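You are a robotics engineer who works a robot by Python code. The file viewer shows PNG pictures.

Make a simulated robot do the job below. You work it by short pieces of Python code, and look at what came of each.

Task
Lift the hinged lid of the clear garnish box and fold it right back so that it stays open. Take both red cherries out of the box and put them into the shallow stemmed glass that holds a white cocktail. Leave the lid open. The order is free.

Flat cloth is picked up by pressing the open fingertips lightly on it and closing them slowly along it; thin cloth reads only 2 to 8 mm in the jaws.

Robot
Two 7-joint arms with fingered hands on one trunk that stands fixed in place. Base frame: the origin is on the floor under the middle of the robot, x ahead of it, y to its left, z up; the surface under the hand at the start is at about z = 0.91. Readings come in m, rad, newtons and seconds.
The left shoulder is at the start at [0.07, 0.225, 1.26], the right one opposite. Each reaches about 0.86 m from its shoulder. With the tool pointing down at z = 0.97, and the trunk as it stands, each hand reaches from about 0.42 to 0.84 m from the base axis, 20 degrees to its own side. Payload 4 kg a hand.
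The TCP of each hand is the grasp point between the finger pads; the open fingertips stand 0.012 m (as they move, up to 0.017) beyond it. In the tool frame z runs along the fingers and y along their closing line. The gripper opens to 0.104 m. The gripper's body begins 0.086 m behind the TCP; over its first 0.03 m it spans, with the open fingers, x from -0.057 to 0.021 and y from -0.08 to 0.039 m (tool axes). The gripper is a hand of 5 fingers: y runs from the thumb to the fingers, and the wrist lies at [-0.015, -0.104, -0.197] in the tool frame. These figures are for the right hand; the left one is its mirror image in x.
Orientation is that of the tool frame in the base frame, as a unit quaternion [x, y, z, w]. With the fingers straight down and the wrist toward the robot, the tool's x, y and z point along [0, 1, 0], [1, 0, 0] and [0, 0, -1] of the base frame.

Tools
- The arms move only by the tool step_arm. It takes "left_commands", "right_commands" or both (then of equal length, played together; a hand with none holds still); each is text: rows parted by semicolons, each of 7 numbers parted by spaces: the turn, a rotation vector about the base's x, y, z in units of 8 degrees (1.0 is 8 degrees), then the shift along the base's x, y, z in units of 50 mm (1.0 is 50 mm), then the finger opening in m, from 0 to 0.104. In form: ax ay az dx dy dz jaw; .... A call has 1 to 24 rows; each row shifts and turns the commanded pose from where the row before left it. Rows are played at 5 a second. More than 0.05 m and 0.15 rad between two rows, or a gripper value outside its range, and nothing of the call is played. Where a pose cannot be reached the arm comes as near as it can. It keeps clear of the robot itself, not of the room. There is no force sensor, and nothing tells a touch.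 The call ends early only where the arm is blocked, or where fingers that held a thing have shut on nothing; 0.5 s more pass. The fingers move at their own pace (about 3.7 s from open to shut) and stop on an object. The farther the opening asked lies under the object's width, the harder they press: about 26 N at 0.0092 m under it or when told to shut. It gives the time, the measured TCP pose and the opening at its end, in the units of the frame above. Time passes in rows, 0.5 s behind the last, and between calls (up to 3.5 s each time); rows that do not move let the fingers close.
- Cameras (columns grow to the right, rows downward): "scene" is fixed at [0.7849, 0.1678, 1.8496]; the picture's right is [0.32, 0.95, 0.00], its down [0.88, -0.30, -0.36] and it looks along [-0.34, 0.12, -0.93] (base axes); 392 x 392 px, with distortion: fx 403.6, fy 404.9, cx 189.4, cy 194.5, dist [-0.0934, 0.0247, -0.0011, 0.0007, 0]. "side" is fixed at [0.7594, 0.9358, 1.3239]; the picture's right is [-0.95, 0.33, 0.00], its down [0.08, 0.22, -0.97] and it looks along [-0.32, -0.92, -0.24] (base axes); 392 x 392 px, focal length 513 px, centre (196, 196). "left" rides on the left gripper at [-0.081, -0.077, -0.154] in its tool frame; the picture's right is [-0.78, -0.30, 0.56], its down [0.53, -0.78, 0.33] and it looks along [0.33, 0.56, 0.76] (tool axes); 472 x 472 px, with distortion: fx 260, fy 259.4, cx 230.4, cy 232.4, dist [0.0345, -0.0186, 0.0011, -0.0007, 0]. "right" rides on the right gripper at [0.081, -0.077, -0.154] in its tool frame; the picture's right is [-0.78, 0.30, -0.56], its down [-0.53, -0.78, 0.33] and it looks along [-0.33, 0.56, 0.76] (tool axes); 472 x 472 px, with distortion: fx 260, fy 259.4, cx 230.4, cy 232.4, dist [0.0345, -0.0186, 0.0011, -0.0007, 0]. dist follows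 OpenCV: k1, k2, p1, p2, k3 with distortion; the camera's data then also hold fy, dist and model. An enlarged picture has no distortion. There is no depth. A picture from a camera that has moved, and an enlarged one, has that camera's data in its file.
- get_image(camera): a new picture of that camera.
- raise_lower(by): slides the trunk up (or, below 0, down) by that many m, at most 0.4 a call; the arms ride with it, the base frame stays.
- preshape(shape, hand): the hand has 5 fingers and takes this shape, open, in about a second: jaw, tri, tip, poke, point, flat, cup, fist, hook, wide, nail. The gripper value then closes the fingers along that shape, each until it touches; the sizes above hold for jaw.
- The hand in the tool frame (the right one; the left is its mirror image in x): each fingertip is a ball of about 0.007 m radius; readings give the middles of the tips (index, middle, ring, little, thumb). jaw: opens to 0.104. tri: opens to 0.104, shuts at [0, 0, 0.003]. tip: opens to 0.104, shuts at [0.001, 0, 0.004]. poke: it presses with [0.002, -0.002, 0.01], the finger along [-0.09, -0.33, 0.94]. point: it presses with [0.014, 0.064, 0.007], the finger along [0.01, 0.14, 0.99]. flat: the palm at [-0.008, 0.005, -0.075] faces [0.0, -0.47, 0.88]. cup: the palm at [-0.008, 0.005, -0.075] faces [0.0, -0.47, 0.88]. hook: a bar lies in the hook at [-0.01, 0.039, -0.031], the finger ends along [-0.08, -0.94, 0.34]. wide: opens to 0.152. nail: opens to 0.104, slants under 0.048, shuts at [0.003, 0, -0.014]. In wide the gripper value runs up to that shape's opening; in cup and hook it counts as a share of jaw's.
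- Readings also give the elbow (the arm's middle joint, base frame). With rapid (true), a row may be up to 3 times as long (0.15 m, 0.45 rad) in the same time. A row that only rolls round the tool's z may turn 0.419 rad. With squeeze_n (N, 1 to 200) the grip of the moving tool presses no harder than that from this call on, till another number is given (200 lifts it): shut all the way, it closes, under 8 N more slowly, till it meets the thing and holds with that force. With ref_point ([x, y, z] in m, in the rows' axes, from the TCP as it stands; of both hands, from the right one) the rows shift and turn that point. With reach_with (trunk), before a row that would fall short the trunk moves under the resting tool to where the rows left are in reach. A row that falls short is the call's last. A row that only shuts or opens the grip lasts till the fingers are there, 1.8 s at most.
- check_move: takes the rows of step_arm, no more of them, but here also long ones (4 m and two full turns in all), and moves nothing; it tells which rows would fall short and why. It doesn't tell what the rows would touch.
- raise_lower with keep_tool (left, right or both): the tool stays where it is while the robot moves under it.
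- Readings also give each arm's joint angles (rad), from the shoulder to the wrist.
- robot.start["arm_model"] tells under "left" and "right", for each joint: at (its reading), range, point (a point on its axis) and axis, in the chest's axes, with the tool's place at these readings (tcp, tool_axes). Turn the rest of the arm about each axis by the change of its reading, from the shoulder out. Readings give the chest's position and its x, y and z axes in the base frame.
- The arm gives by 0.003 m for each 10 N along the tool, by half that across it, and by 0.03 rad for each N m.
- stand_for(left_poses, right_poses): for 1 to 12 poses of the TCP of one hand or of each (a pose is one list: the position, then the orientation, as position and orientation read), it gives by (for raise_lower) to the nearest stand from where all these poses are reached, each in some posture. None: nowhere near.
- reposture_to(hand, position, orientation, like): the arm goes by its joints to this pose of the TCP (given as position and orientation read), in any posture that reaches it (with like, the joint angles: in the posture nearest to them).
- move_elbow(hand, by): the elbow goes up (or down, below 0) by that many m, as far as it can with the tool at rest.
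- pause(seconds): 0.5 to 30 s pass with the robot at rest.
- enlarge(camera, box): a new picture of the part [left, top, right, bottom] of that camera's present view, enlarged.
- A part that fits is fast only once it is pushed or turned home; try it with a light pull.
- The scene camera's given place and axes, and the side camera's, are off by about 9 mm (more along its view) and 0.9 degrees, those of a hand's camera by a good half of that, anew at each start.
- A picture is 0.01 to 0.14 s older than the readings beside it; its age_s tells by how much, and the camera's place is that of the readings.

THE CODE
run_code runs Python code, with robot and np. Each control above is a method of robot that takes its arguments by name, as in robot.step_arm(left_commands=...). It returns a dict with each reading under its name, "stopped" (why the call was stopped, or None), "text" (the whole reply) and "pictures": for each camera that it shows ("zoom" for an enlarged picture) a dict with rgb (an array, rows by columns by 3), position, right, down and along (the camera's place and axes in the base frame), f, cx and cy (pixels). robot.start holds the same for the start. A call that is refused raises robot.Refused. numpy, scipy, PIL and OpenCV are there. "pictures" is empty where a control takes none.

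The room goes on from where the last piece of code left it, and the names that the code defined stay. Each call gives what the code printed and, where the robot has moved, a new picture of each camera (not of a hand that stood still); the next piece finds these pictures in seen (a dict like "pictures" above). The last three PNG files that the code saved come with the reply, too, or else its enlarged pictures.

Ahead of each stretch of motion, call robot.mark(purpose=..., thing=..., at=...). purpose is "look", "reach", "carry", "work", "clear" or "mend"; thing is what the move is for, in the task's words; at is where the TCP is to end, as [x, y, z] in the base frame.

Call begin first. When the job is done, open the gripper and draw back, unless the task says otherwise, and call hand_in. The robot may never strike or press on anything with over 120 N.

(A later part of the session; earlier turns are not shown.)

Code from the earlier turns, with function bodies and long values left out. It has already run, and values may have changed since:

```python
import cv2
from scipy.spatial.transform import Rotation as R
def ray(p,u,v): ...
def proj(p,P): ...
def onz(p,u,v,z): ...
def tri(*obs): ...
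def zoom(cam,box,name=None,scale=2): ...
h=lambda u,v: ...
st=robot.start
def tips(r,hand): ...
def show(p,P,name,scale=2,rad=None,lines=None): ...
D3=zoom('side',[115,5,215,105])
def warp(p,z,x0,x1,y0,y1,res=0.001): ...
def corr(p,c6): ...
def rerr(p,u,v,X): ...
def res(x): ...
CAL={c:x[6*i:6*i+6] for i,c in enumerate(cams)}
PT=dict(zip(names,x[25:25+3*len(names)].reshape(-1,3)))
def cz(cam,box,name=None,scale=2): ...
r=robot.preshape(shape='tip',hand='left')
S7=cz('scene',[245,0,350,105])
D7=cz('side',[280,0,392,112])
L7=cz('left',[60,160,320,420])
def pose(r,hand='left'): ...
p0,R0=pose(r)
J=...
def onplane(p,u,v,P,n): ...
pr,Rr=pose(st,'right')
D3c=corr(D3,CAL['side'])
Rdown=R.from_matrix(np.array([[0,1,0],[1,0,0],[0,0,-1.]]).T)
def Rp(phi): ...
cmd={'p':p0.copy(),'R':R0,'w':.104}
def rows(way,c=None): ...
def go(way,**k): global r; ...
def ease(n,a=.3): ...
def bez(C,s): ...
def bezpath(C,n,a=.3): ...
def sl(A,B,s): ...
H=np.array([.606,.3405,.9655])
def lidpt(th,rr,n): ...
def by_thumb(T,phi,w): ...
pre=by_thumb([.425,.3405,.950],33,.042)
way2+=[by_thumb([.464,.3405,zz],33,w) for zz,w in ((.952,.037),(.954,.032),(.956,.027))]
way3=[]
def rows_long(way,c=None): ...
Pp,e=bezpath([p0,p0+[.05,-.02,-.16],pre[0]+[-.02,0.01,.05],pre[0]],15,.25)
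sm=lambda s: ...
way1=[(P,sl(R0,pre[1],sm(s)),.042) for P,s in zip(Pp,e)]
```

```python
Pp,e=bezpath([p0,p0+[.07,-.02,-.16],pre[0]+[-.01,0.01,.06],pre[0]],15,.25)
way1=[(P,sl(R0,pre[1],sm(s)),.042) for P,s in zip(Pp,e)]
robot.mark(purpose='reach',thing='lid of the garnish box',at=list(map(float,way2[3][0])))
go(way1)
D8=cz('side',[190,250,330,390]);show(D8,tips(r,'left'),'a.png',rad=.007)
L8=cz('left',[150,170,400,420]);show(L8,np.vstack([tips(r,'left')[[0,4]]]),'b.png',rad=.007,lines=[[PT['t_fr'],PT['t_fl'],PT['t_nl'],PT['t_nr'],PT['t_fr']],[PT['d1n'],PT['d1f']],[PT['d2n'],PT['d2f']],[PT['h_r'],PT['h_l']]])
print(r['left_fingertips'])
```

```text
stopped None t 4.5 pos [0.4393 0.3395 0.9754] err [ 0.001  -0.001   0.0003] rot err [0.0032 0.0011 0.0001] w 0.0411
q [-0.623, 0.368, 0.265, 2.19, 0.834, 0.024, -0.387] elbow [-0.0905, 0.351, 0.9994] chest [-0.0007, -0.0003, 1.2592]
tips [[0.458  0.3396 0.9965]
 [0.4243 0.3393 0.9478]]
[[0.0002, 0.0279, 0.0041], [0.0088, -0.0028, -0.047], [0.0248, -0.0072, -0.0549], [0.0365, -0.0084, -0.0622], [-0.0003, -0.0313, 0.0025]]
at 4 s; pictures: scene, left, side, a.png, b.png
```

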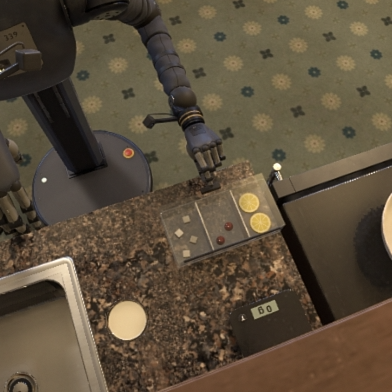

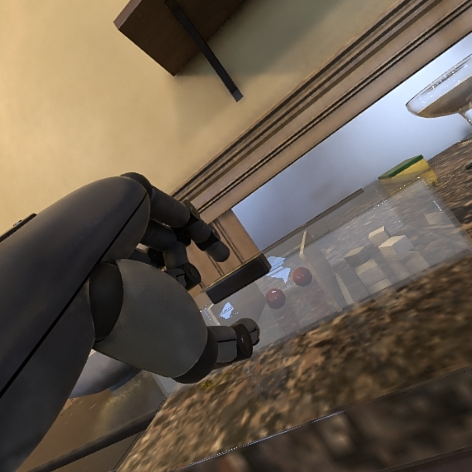

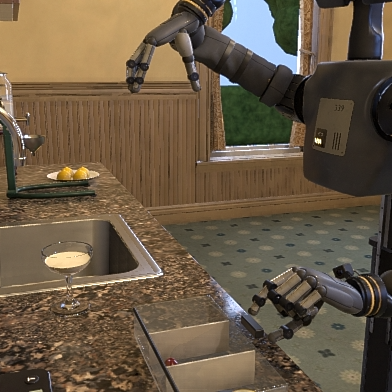

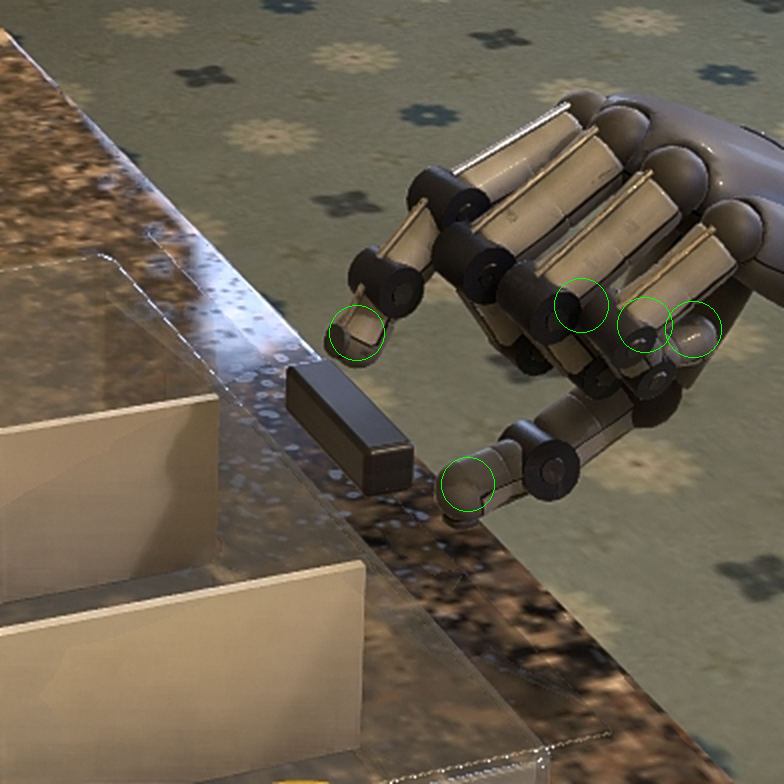

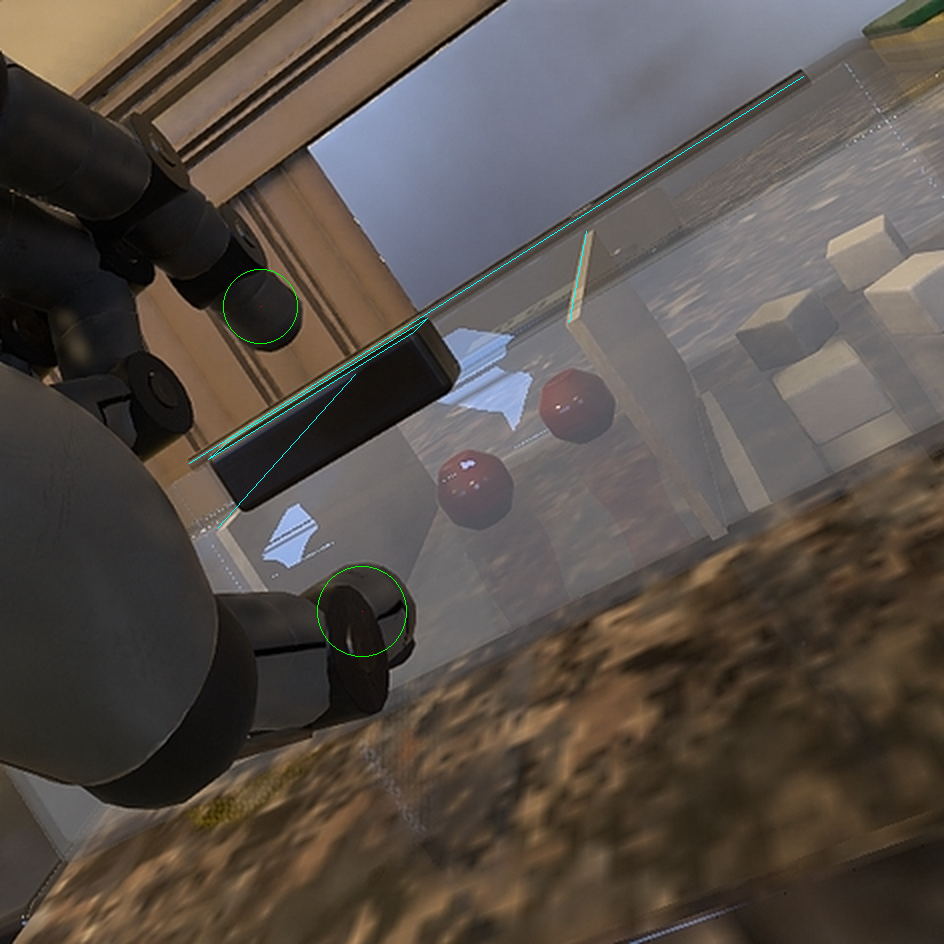

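```python
L8keep=L8
def by_thumb(T,phi,w):
    Q=Rp(phi);return (np.array(T)-Q.apply([0,-(w/2+.0098),.0025]),Q,w)
way2=[by_thumb([xx,.341,zz],33,w) for xx,zz,w in ((.432,.948,.042),(.446,.949,.038),(.457,.951,.033),(.4625,.953,.028),(.463,.955,.023),(.463,.956,.018))]
go(way2,squeeze_n=5)
def arc(th,w=.018): return by_thumb(lidpt(th,.143-.004*min(1,th/45),-.0092),33+57*th/96,w)
robot.mark(purpose='work',thing='lid of the garnish box',at=list(map(float,arc(96)[0])))
go([arc(t) for t in (1.5,5,10,16,22,27,30)])
D8=cz('side',[120,202,310,392]);show(D8,tips(r,'left')[[0,4]],'a.png',rad=.007,lines=[[PT['d1n'],PT['d1f']],[PT['d2n'],PT['d2f']],[PT['h_r'],PT['h_l']]])
print(r['left_fingertips'])
```

```text
stopped None t 6.8 pos [0.473  0.3409 0.9733] err [ 0.0019 -0.0001  0.0002] rot err [0.0032 0.0011 0.0001] w 0.0211
q [-0.494, 0.349, 0.248, 2.126, 0.813, -0.044, -0.393] elbow [-0.0568, 0.3417, 0.9782] chest [-0.0006, -0.0001, 1.2592]
tips [[0.4805 0.3401 0.981 ]
 [0.4682 0.34   0.9625]]
stopped None t 8.7 pos [0.4943 0.3398 1.0426] err [ 0.0014 -0.0007  0.0011] rot err [-0.004   0.0015 -0.0014] w 0.0184
q [-0.15, 0.26, 0.405, 2.346, 0.538, -0.946, -0.113] elbow [0.0396, 0.3184, 0.9446] chest [-0.0009, 0.0005, 1.2611]
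tips [[0.5093 0.3387 1.0498]
 [0.4825 0.3382 1.0292]]
[[-0.0011, 0.0162, 0.0039], [0.0079, -0.0037, -0.0472], [0.0246, -0.0073, -0.0547], [0.0364, -0.0082, -0.0622], [-0.0016, -0.0176, 0.003]]
at 9 s; pictures: scene, left, side, a.png
```

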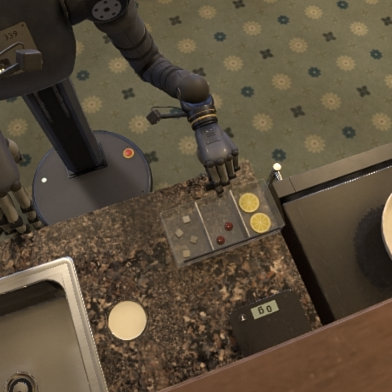

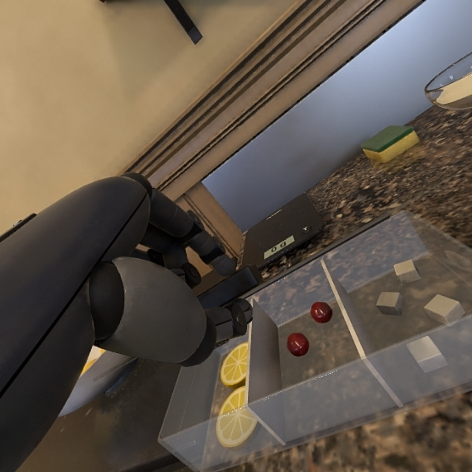

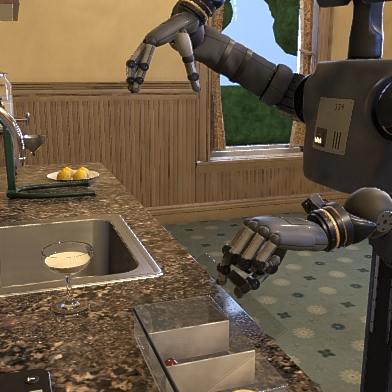

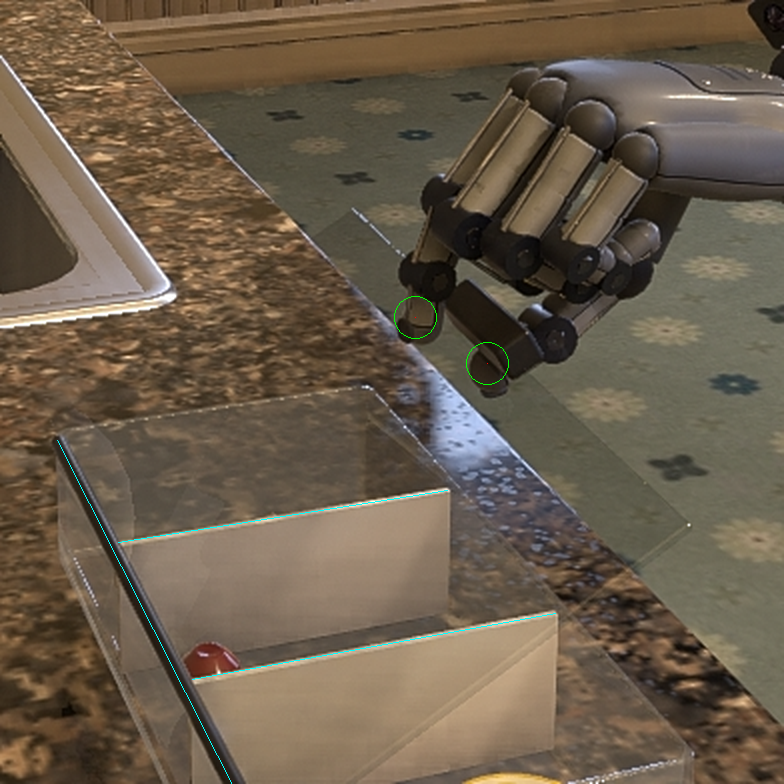

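```python
L9=cz('left',[220,240,400,420])
way=[arc(30+67*s) for s in ease(12,.2)]
c=robot.check_move(left_commands=rows(way))['text'];print(c)
if c.startswith('every'):
    go(way)
    BOX=[[PT['d1n'],PT['d1f']],[PT['d2n'],PT['d2f']],[PT['h_r'],PT['h_l']]]
    def lidout(th): 
        return [lidpt(th,a,0)+[0,b,0] for a,b in((0,-.134),(.145,-.134),(.145,.135),(0,.135))]
    D8=cz('side',[50,162,280,392]);show(D8,tips(r,'left')[[0,4]],'a.png',rad=.007,lines=BOX+[lidout(97)])
    D9=cz('side',[90,190,190,290]);show(D9,tips(r,'left')[[0,4]],'b.png',rad=.007)
    print(r['left_fingertips'])
```

```text
every row is in reach
left fingertips at the last pose, as now bent (base frame): [[0.65, 0.339, 1.103], [0.63, 0.348, 1.155], [0.627, 0.365, 1.163], [0.626, 0.376, 1.17], [0.617, 0.339, 1.105]]
stopped None t 11.4 pos [0.6357 0.3412 1.1088] err [0.0031 0.0007 0.0019] rot err [ 0.0028 -0.0019 -0.    ] w 0.0186
q [0.887, 0.459, -0.087, 1.562, 0.473, -1.775, 0.072] elbow [0.3131, 0.3696, 1.089] chest [-0.0007, 0.0005, 1.2611]
tips [[0.6519 0.3401 1.1048]
 [0.6193 0.3406 1.1054]]
[[-0.0011, 0.0162, 0.0039], [0.0079, -0.0037, -0.0472], [0.0246, -0.0073, -0.0547], [0.0364, -0.0082, -0.0622], [-0.0006, -0.0164, 0.0035]]
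at 11 s; pictures: scene, left, side, a.png, b.png
```

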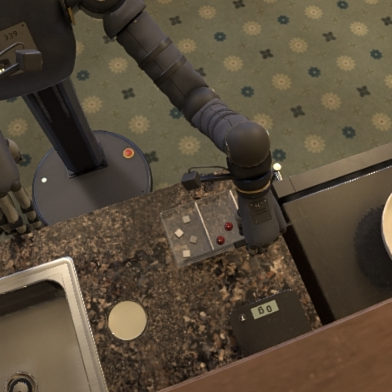

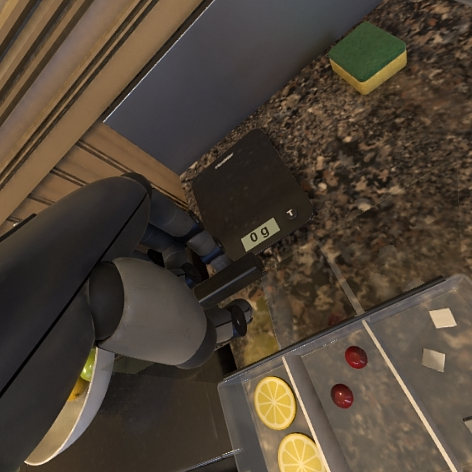

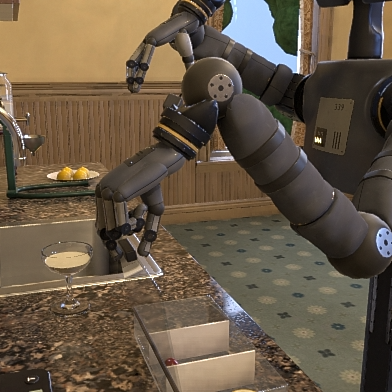

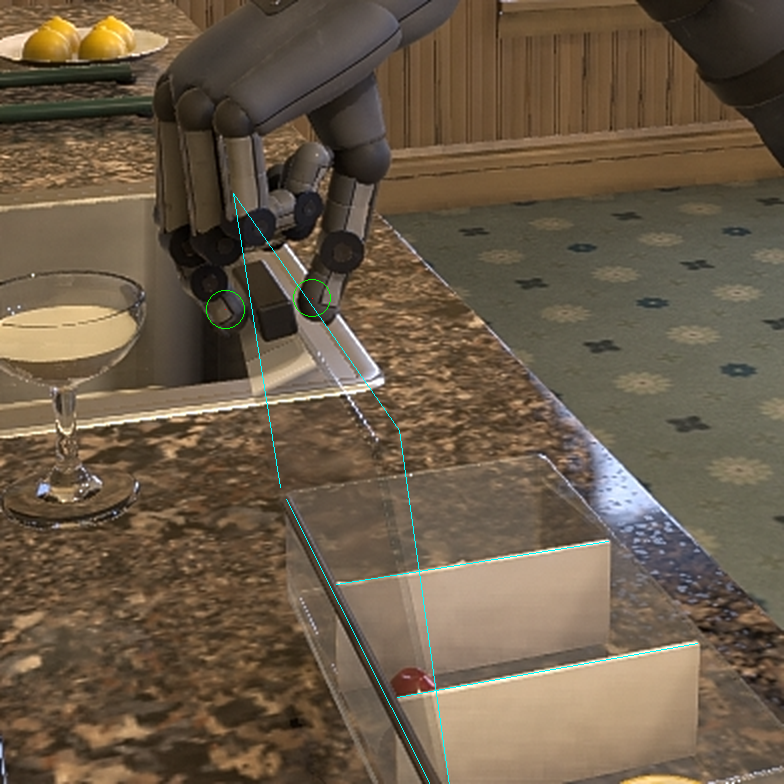

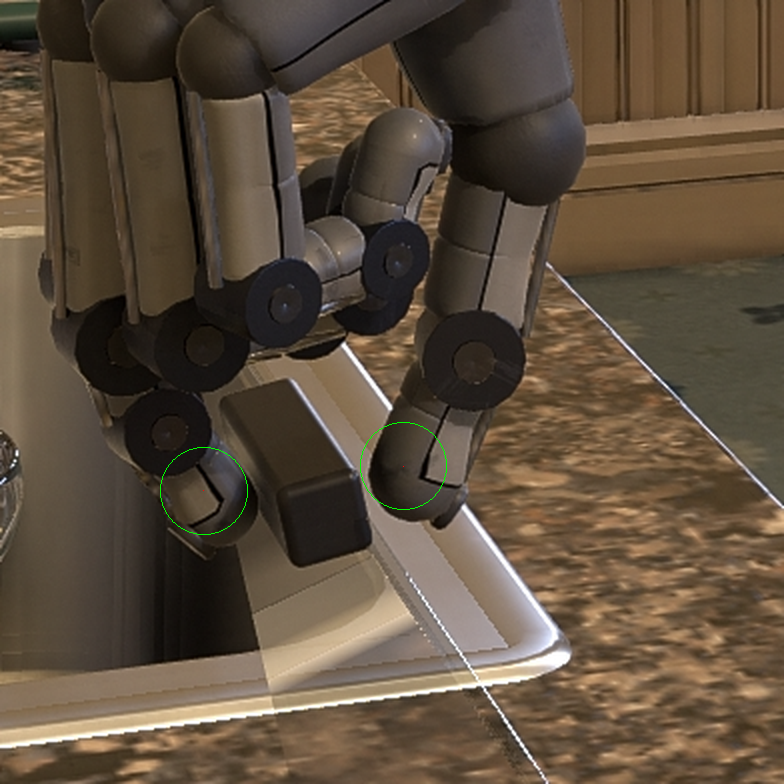

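```python
def tabbox(th):
    c=lambda a,n,y:lidpt(th,a,n)+[0,y,0]
    L=[]
    for y in(-.025,.025): L.append([c(.139,0,y),c(.1515,0,y),c(.1515,.012,y),c(.139,.012,y),c(.139,0,y)])
    for a in(.139,.1515):
        for n in (0,.012): L.append([c(a,n,-.025),c(a,n,.025)])
    return L
def lidang(p,u,v):
    X=onplane(p,*h(u,v),[0,.3655,0],np.array([0,1.,0]))-H
    return np.degrees(np.arctan2(X[2],-X[0])-np.arctan2(.006,.1452)),np.hypot(X[0],X[2])
th,rr=lidang(D9,323,518);print(th,rr)
L10=cz('left',[170,225,290,345]);show(L10,tips(r,'left')[[0,4]],'a.png',rad=.007,lines=tabbox(th))
L11=cz('left',[270,290,452,472]);show(L11,[PT['chA'],PT['chB']],'b.png',rad=.0108,lines=BOX)
```

```text
100.27956575438145 0.1454590110497484
at 11 s; pictures: a.png, b.png
```

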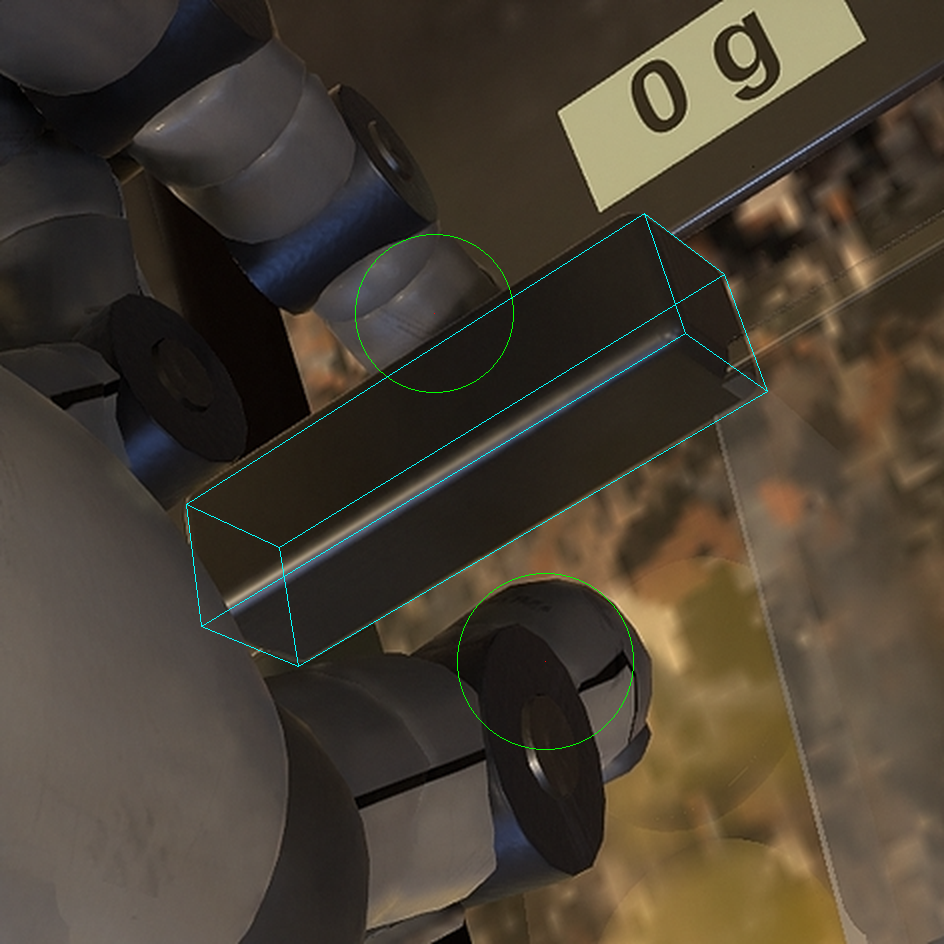

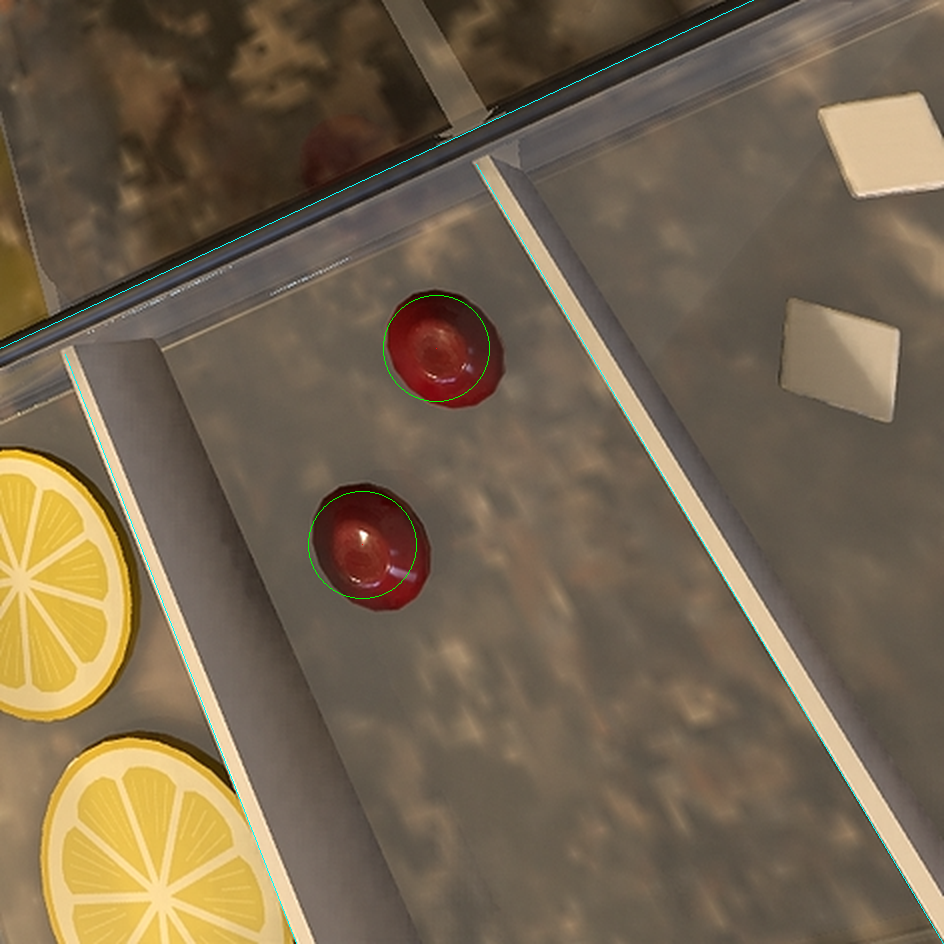

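```python
def lower_to(th,xt,phi=90):
    I=lidpt(th,.143,.0198);w=I[0]-xt-.018
    Q=Rp(phi)
    return (I-Q.apply([0,w/2+.0073,.004])-np.array([.002,0,.0015]),Q,w)
way=[lower_to(t,xt) for t,xt in zip(np.linspace(100.3,115,8)[1:],np.linspace(.6175,.616,7))]
for w_ in way: print(w_[0],w_[2])
robot.mark(purpose='work',thing='lid of the garnish box',at=list(map(float,way[-1][0])))
go(way)
D9=cz('side',[70,195,180,305]);show(D9,tips(r,'left')[[0,4]],'b.png',rad=.007)
L10=cz('left',[160,215,310,365]);show(L10,tips(r,'left')[[0,4]],'a.png',rad=.007)
print(r['left_fingertips'])
```

```text
[0.6365 0.3405 1.1034] 0.02054526289590654
[0.6388 0.3405 1.1015] 0.025723663859271512
[0.6411 0.3405 1.0994] 0.030828223513320836
[0.6434 0.3405 1.0971] 0.03585242115312305
[0.6456 0.3405 1.0946] 0.0407898440170046
[0.6478 0.3405 1.092 ] 0.045634195900250765
[0.6499 0.3405 1.0892] 0.0503793056122457
stopped None t 13.2 pos [0.6505 0.3405 1.0896] err [0.0006 0.     0.0004] rot err [ 0.0014  0.0014 -0.0028] w 0.0489
q [0.873, 0.443, -0.098, 1.506, 0.457, -1.698, 0.059] elbow [0.312, 0.3669, 1.0855] chest [-0.0007, 0.0005, 1.2611]
tips [[0.6826 0.3405 1.0857]
 [0.618  0.3409 1.0864]]
[[0.0001, 0.0321, 0.0039], [0.0094, -0.0041, -0.0469], [0.0246, -0.0073, -0.0547], [0.0364, -0.0082, -0.0622], [0.0003, -0.0325, 0.0032]]
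at 13 s; pictures: scene, left, side, b.png, a.png
```

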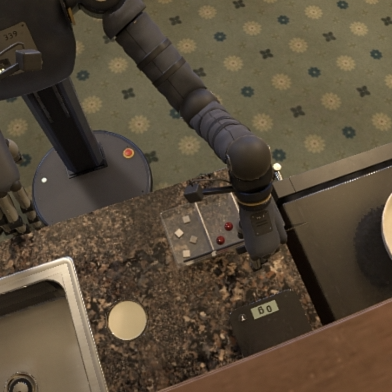

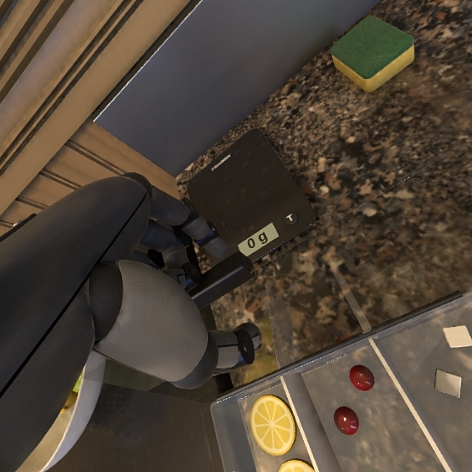

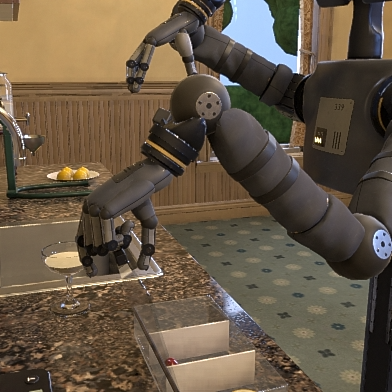

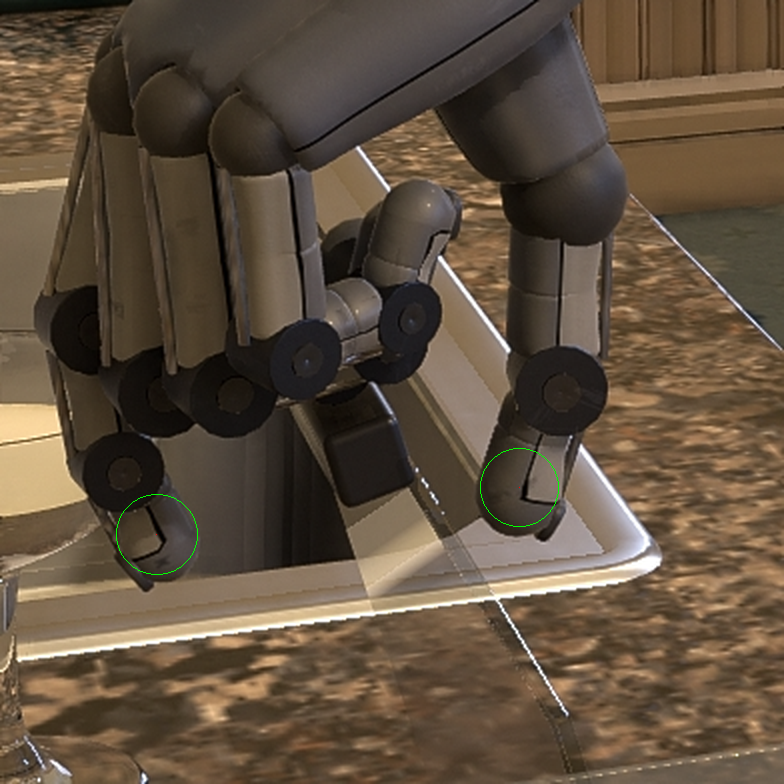

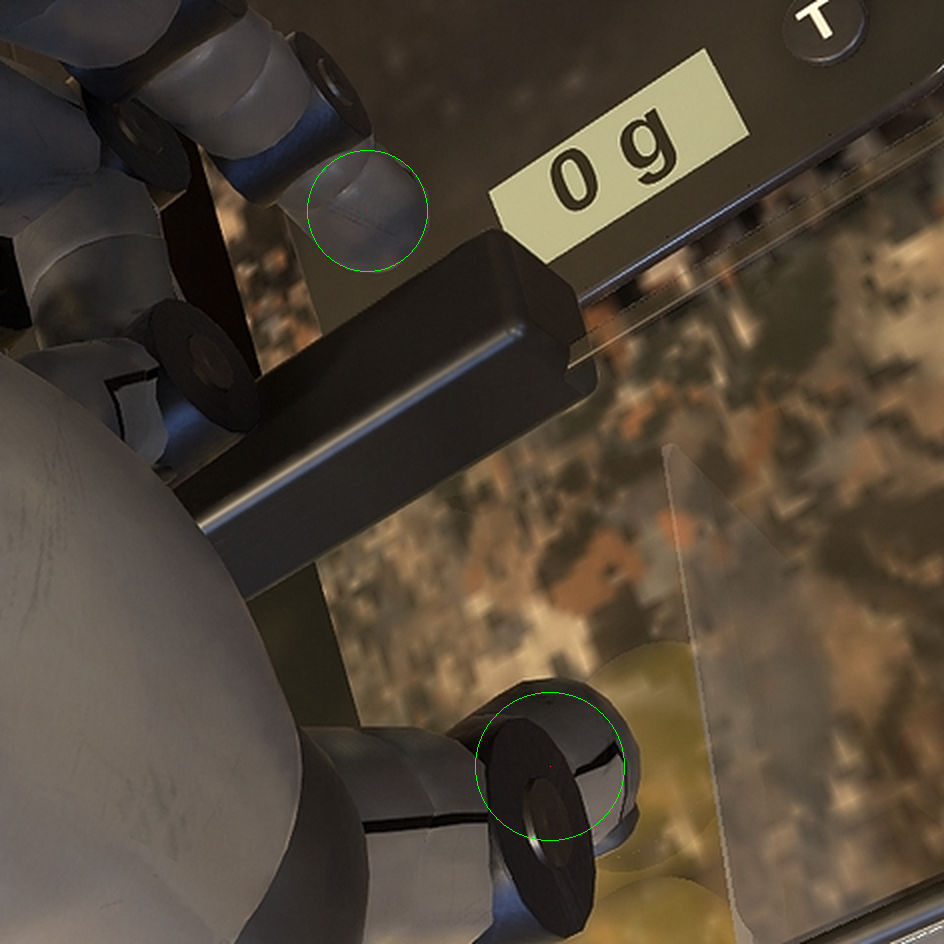

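```python
print('before',lidang(D9,369,465))
P=cmd['p'].copy()
robot.mark(purpose='work',thing='lid of the garnish box',at=list(map(float,P+[0,0,.007])))
go([(P+[0,0,.004],cmd['R'],cmd['w']),(P+[0,0,.007],cmd['R'],cmd['w'])])
D9=cz('side',[70,195,180,305]);show(D9,tips(r,'left')[[0,4]],'b.png',rad=.007)
L10=cz('left',[160,215,310,365]);show(L10,tips(r,'left')[[0,4]],'a.png',rad=.007)
```

```text
before (np.float64(105.15037584850602), np.float64(0.14469708114043486))
stopped None t 13.8 pos [0.6508 0.3403 1.0958] err [ 0.0009 -0.0002 -0.0004] rot err [ 0.0014  0.0014 -0.0028] w 0.0491
q [0.887, 0.445, -0.098, 1.506, 0.459, -1.71, 0.059] elbow [0.3117, 0.3644, 1.087] chest [-0.0008, 0.0004, 1.2611]
tips [[0.6829 0.3403 1.0919]
 [0.6183 0.3407 1.0926]]
at 14 s; pictures: scene, left, side, b.png, a.png
```

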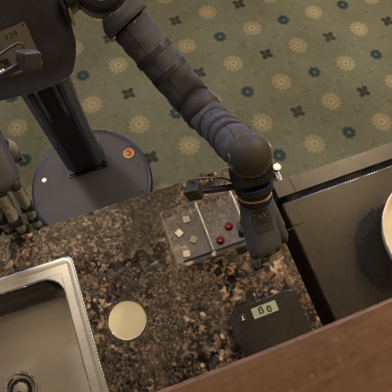

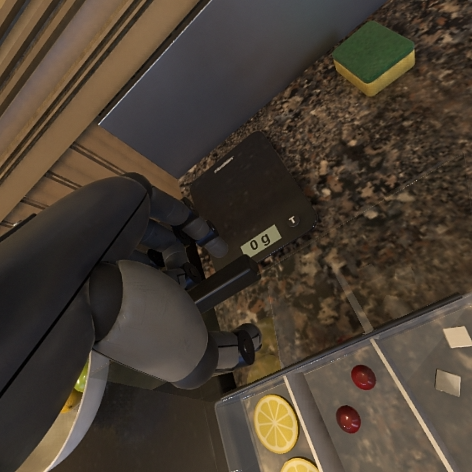

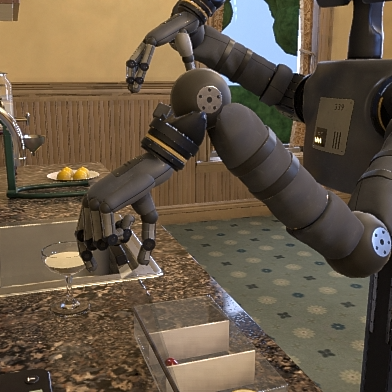

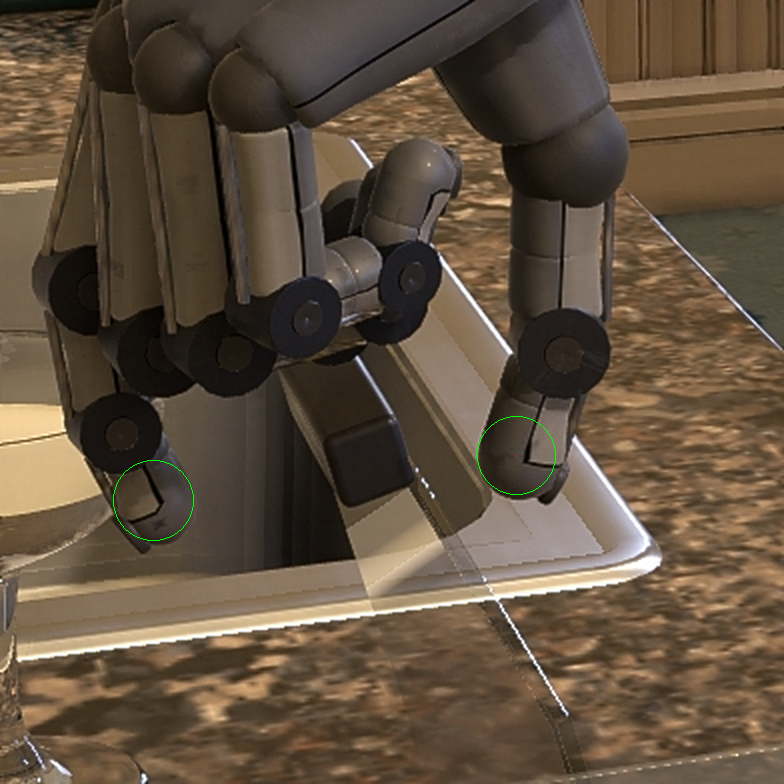

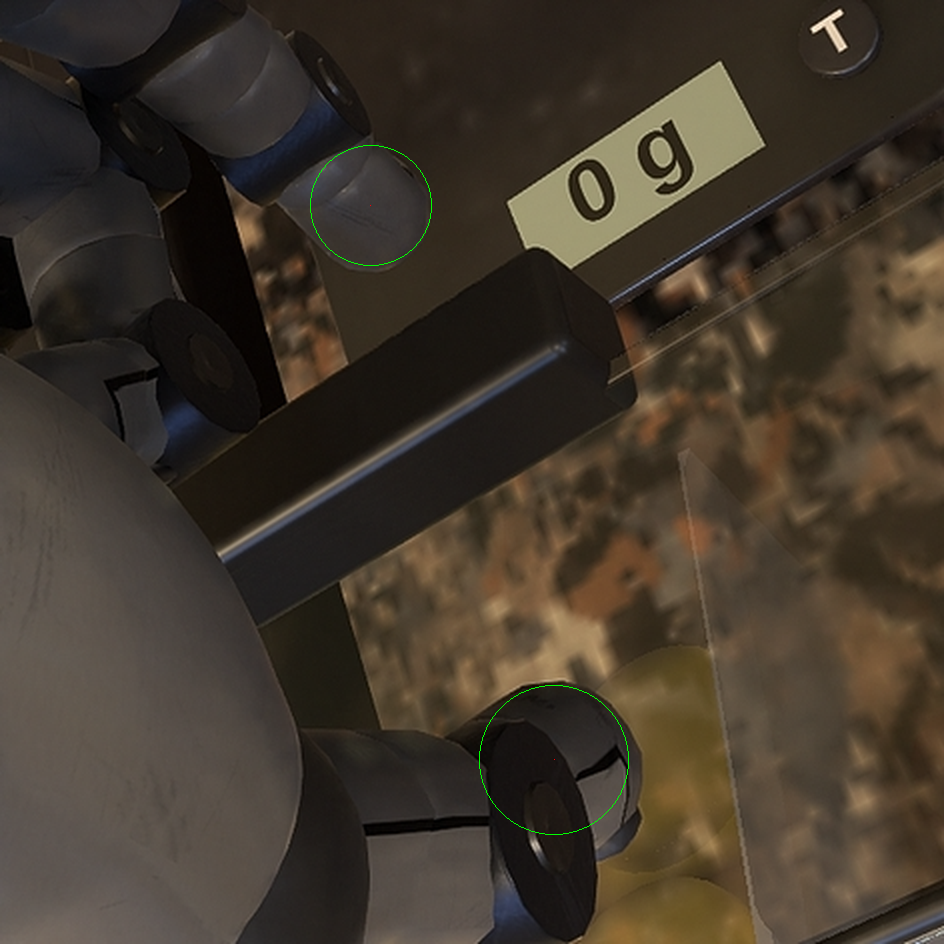

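```python
pc,Rc=pose(r)
print(r['left_fingertips'])
for k,uv,xx in [('iT',(155,502),0),('iD',(122,433),.006),('iP',(88,290),.003),('tT',(520,458),0),('tI',(564,354),.007),('tM',(564,150),-.004),('mP',(163,355),.0225),('rP',(233,355),.041),('lP',(307,315),.056),('lD',(411,277),.048),('rD',(392,310),.035),('mD',(335,330),.017),('lM',(255,90),.045),('rM',(180,68),.029),('mM',(135,48),.01)]:
    print(k,Rc.inv().apply(onplane(D9,*h(*uv),pc+Rc.apply([xx,0,0]),Rc.apply([1,0,0]))-pc))
L12=cz('left',[310,345,410,445],'a.png')
S12=cz('scene',[200,208,250,258],'b.png')
def redblobs(p):
    a=p['rgb'].astype(float);m=((a[...,0]>1.75*a[...,1])&(a[...,0]>1.75*a[...,2]-5)&(a[...,0]>25)).astype(np.uint8)
    m=cv2.morphologyEx(m,cv2.MORPH_OPEN,np.ones((3,3)))
    cs,_=cv2.findContours(m,cv2.RETR_EXTERNAL,cv2.CHAIN_APPROX_NONE);out=[]
    for c in sorted(cs,key=cv2.contourArea,reverse=True)[:2]:
        c=cv2.convexHull(c);M=cv2.moments(c);out.append((M['m10']/M['m00'],M['m01']/M['m00'],np.sqrt(M['m00']/np.pi)))
    return out
for nm,uv in(('chA',(475,489)),('chB',(577,405))):
    o=[]
    for p in(L12,S12,L11):
        b=min(redblobs(p),key=lambda b:np.linalg.norm(np.array(b[:2])-proj(p,PT[nm])[0]));o.append((p,b[0],b[1]))
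        print(b,b[2]/p['f']*((PT[nm]-p['position'])@p['along']))
    o.append((L8keep,*h(*uv)))
    print(nm,tri(*o),PT[nm])
```

```text
[[0.0001, 0.0321, 0.0039], [0.0094, -0.0041, -0.0469], [0.0246, -0.0073, -0.0547], [0.0364, -0.0082, -0.0622], [0.0003, -0.0325, 0.0032]]
iT [0.     0.0318 0.0042]
iD [ 0.006   0.0375 -0.0113]
iP [ 0.003   0.0416 -0.0365]
tT [ 0.     -0.0332  0.0039]
tI [ 0.007  -0.04   -0.0173]
tM [-0.004  -0.0434 -0.0516]
mP [ 0.0225  0.032  -0.0301]
rP [ 0.041   0.023  -0.0352]
lP [ 0.056   0.0132 -0.0457]
lD [ 0.048  -0.0051 -0.0477]
rD [ 0.035  -0.0043 -0.0381]
mD [ 0.017   0.0022 -0.0295]
lM [ 0.045   0.0183 -0.0803]
rM [ 0.029   0.0278 -0.0807]
mM [ 0.01    0.0326 -0.0799]
(181.42835675771238, 349.8394030466425, np.float64(60.00866389445131)) 0.012189729372562684
(223.56516081055958, 144.41601598810186, np.float64(33.78548877632338)) 0.010606358194454163
(185.64723278411492, 272.90548614883215, np.float64(29.648149195127477)) 0.011881617683372654
chA (array([0.5511, 0.3564, 0.9216]), [0.0009, 0.0014, 0.0004, 0.0003]) [0.5519 0.3571 0.9233]
(252.816800967595, 153.94797606144857, np.float64(58.115635136795255)) 0.012018140707083668
(159.69175147295127, 253.3209248348509, np.float64(34.47563074129717)) 0.010684916450902854
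(221.85749836280286, 174.48461034708578, np.float64(28.46223217419441)) 0.011585149217383421
chB (array([0.5775, 0.3247, 0.9218]), [0.0009, 0.0014, 0.0003, 0.0006]) [0.5782 0.3254 0.9229]
at 14 s; pictures: a.png, b.png
```

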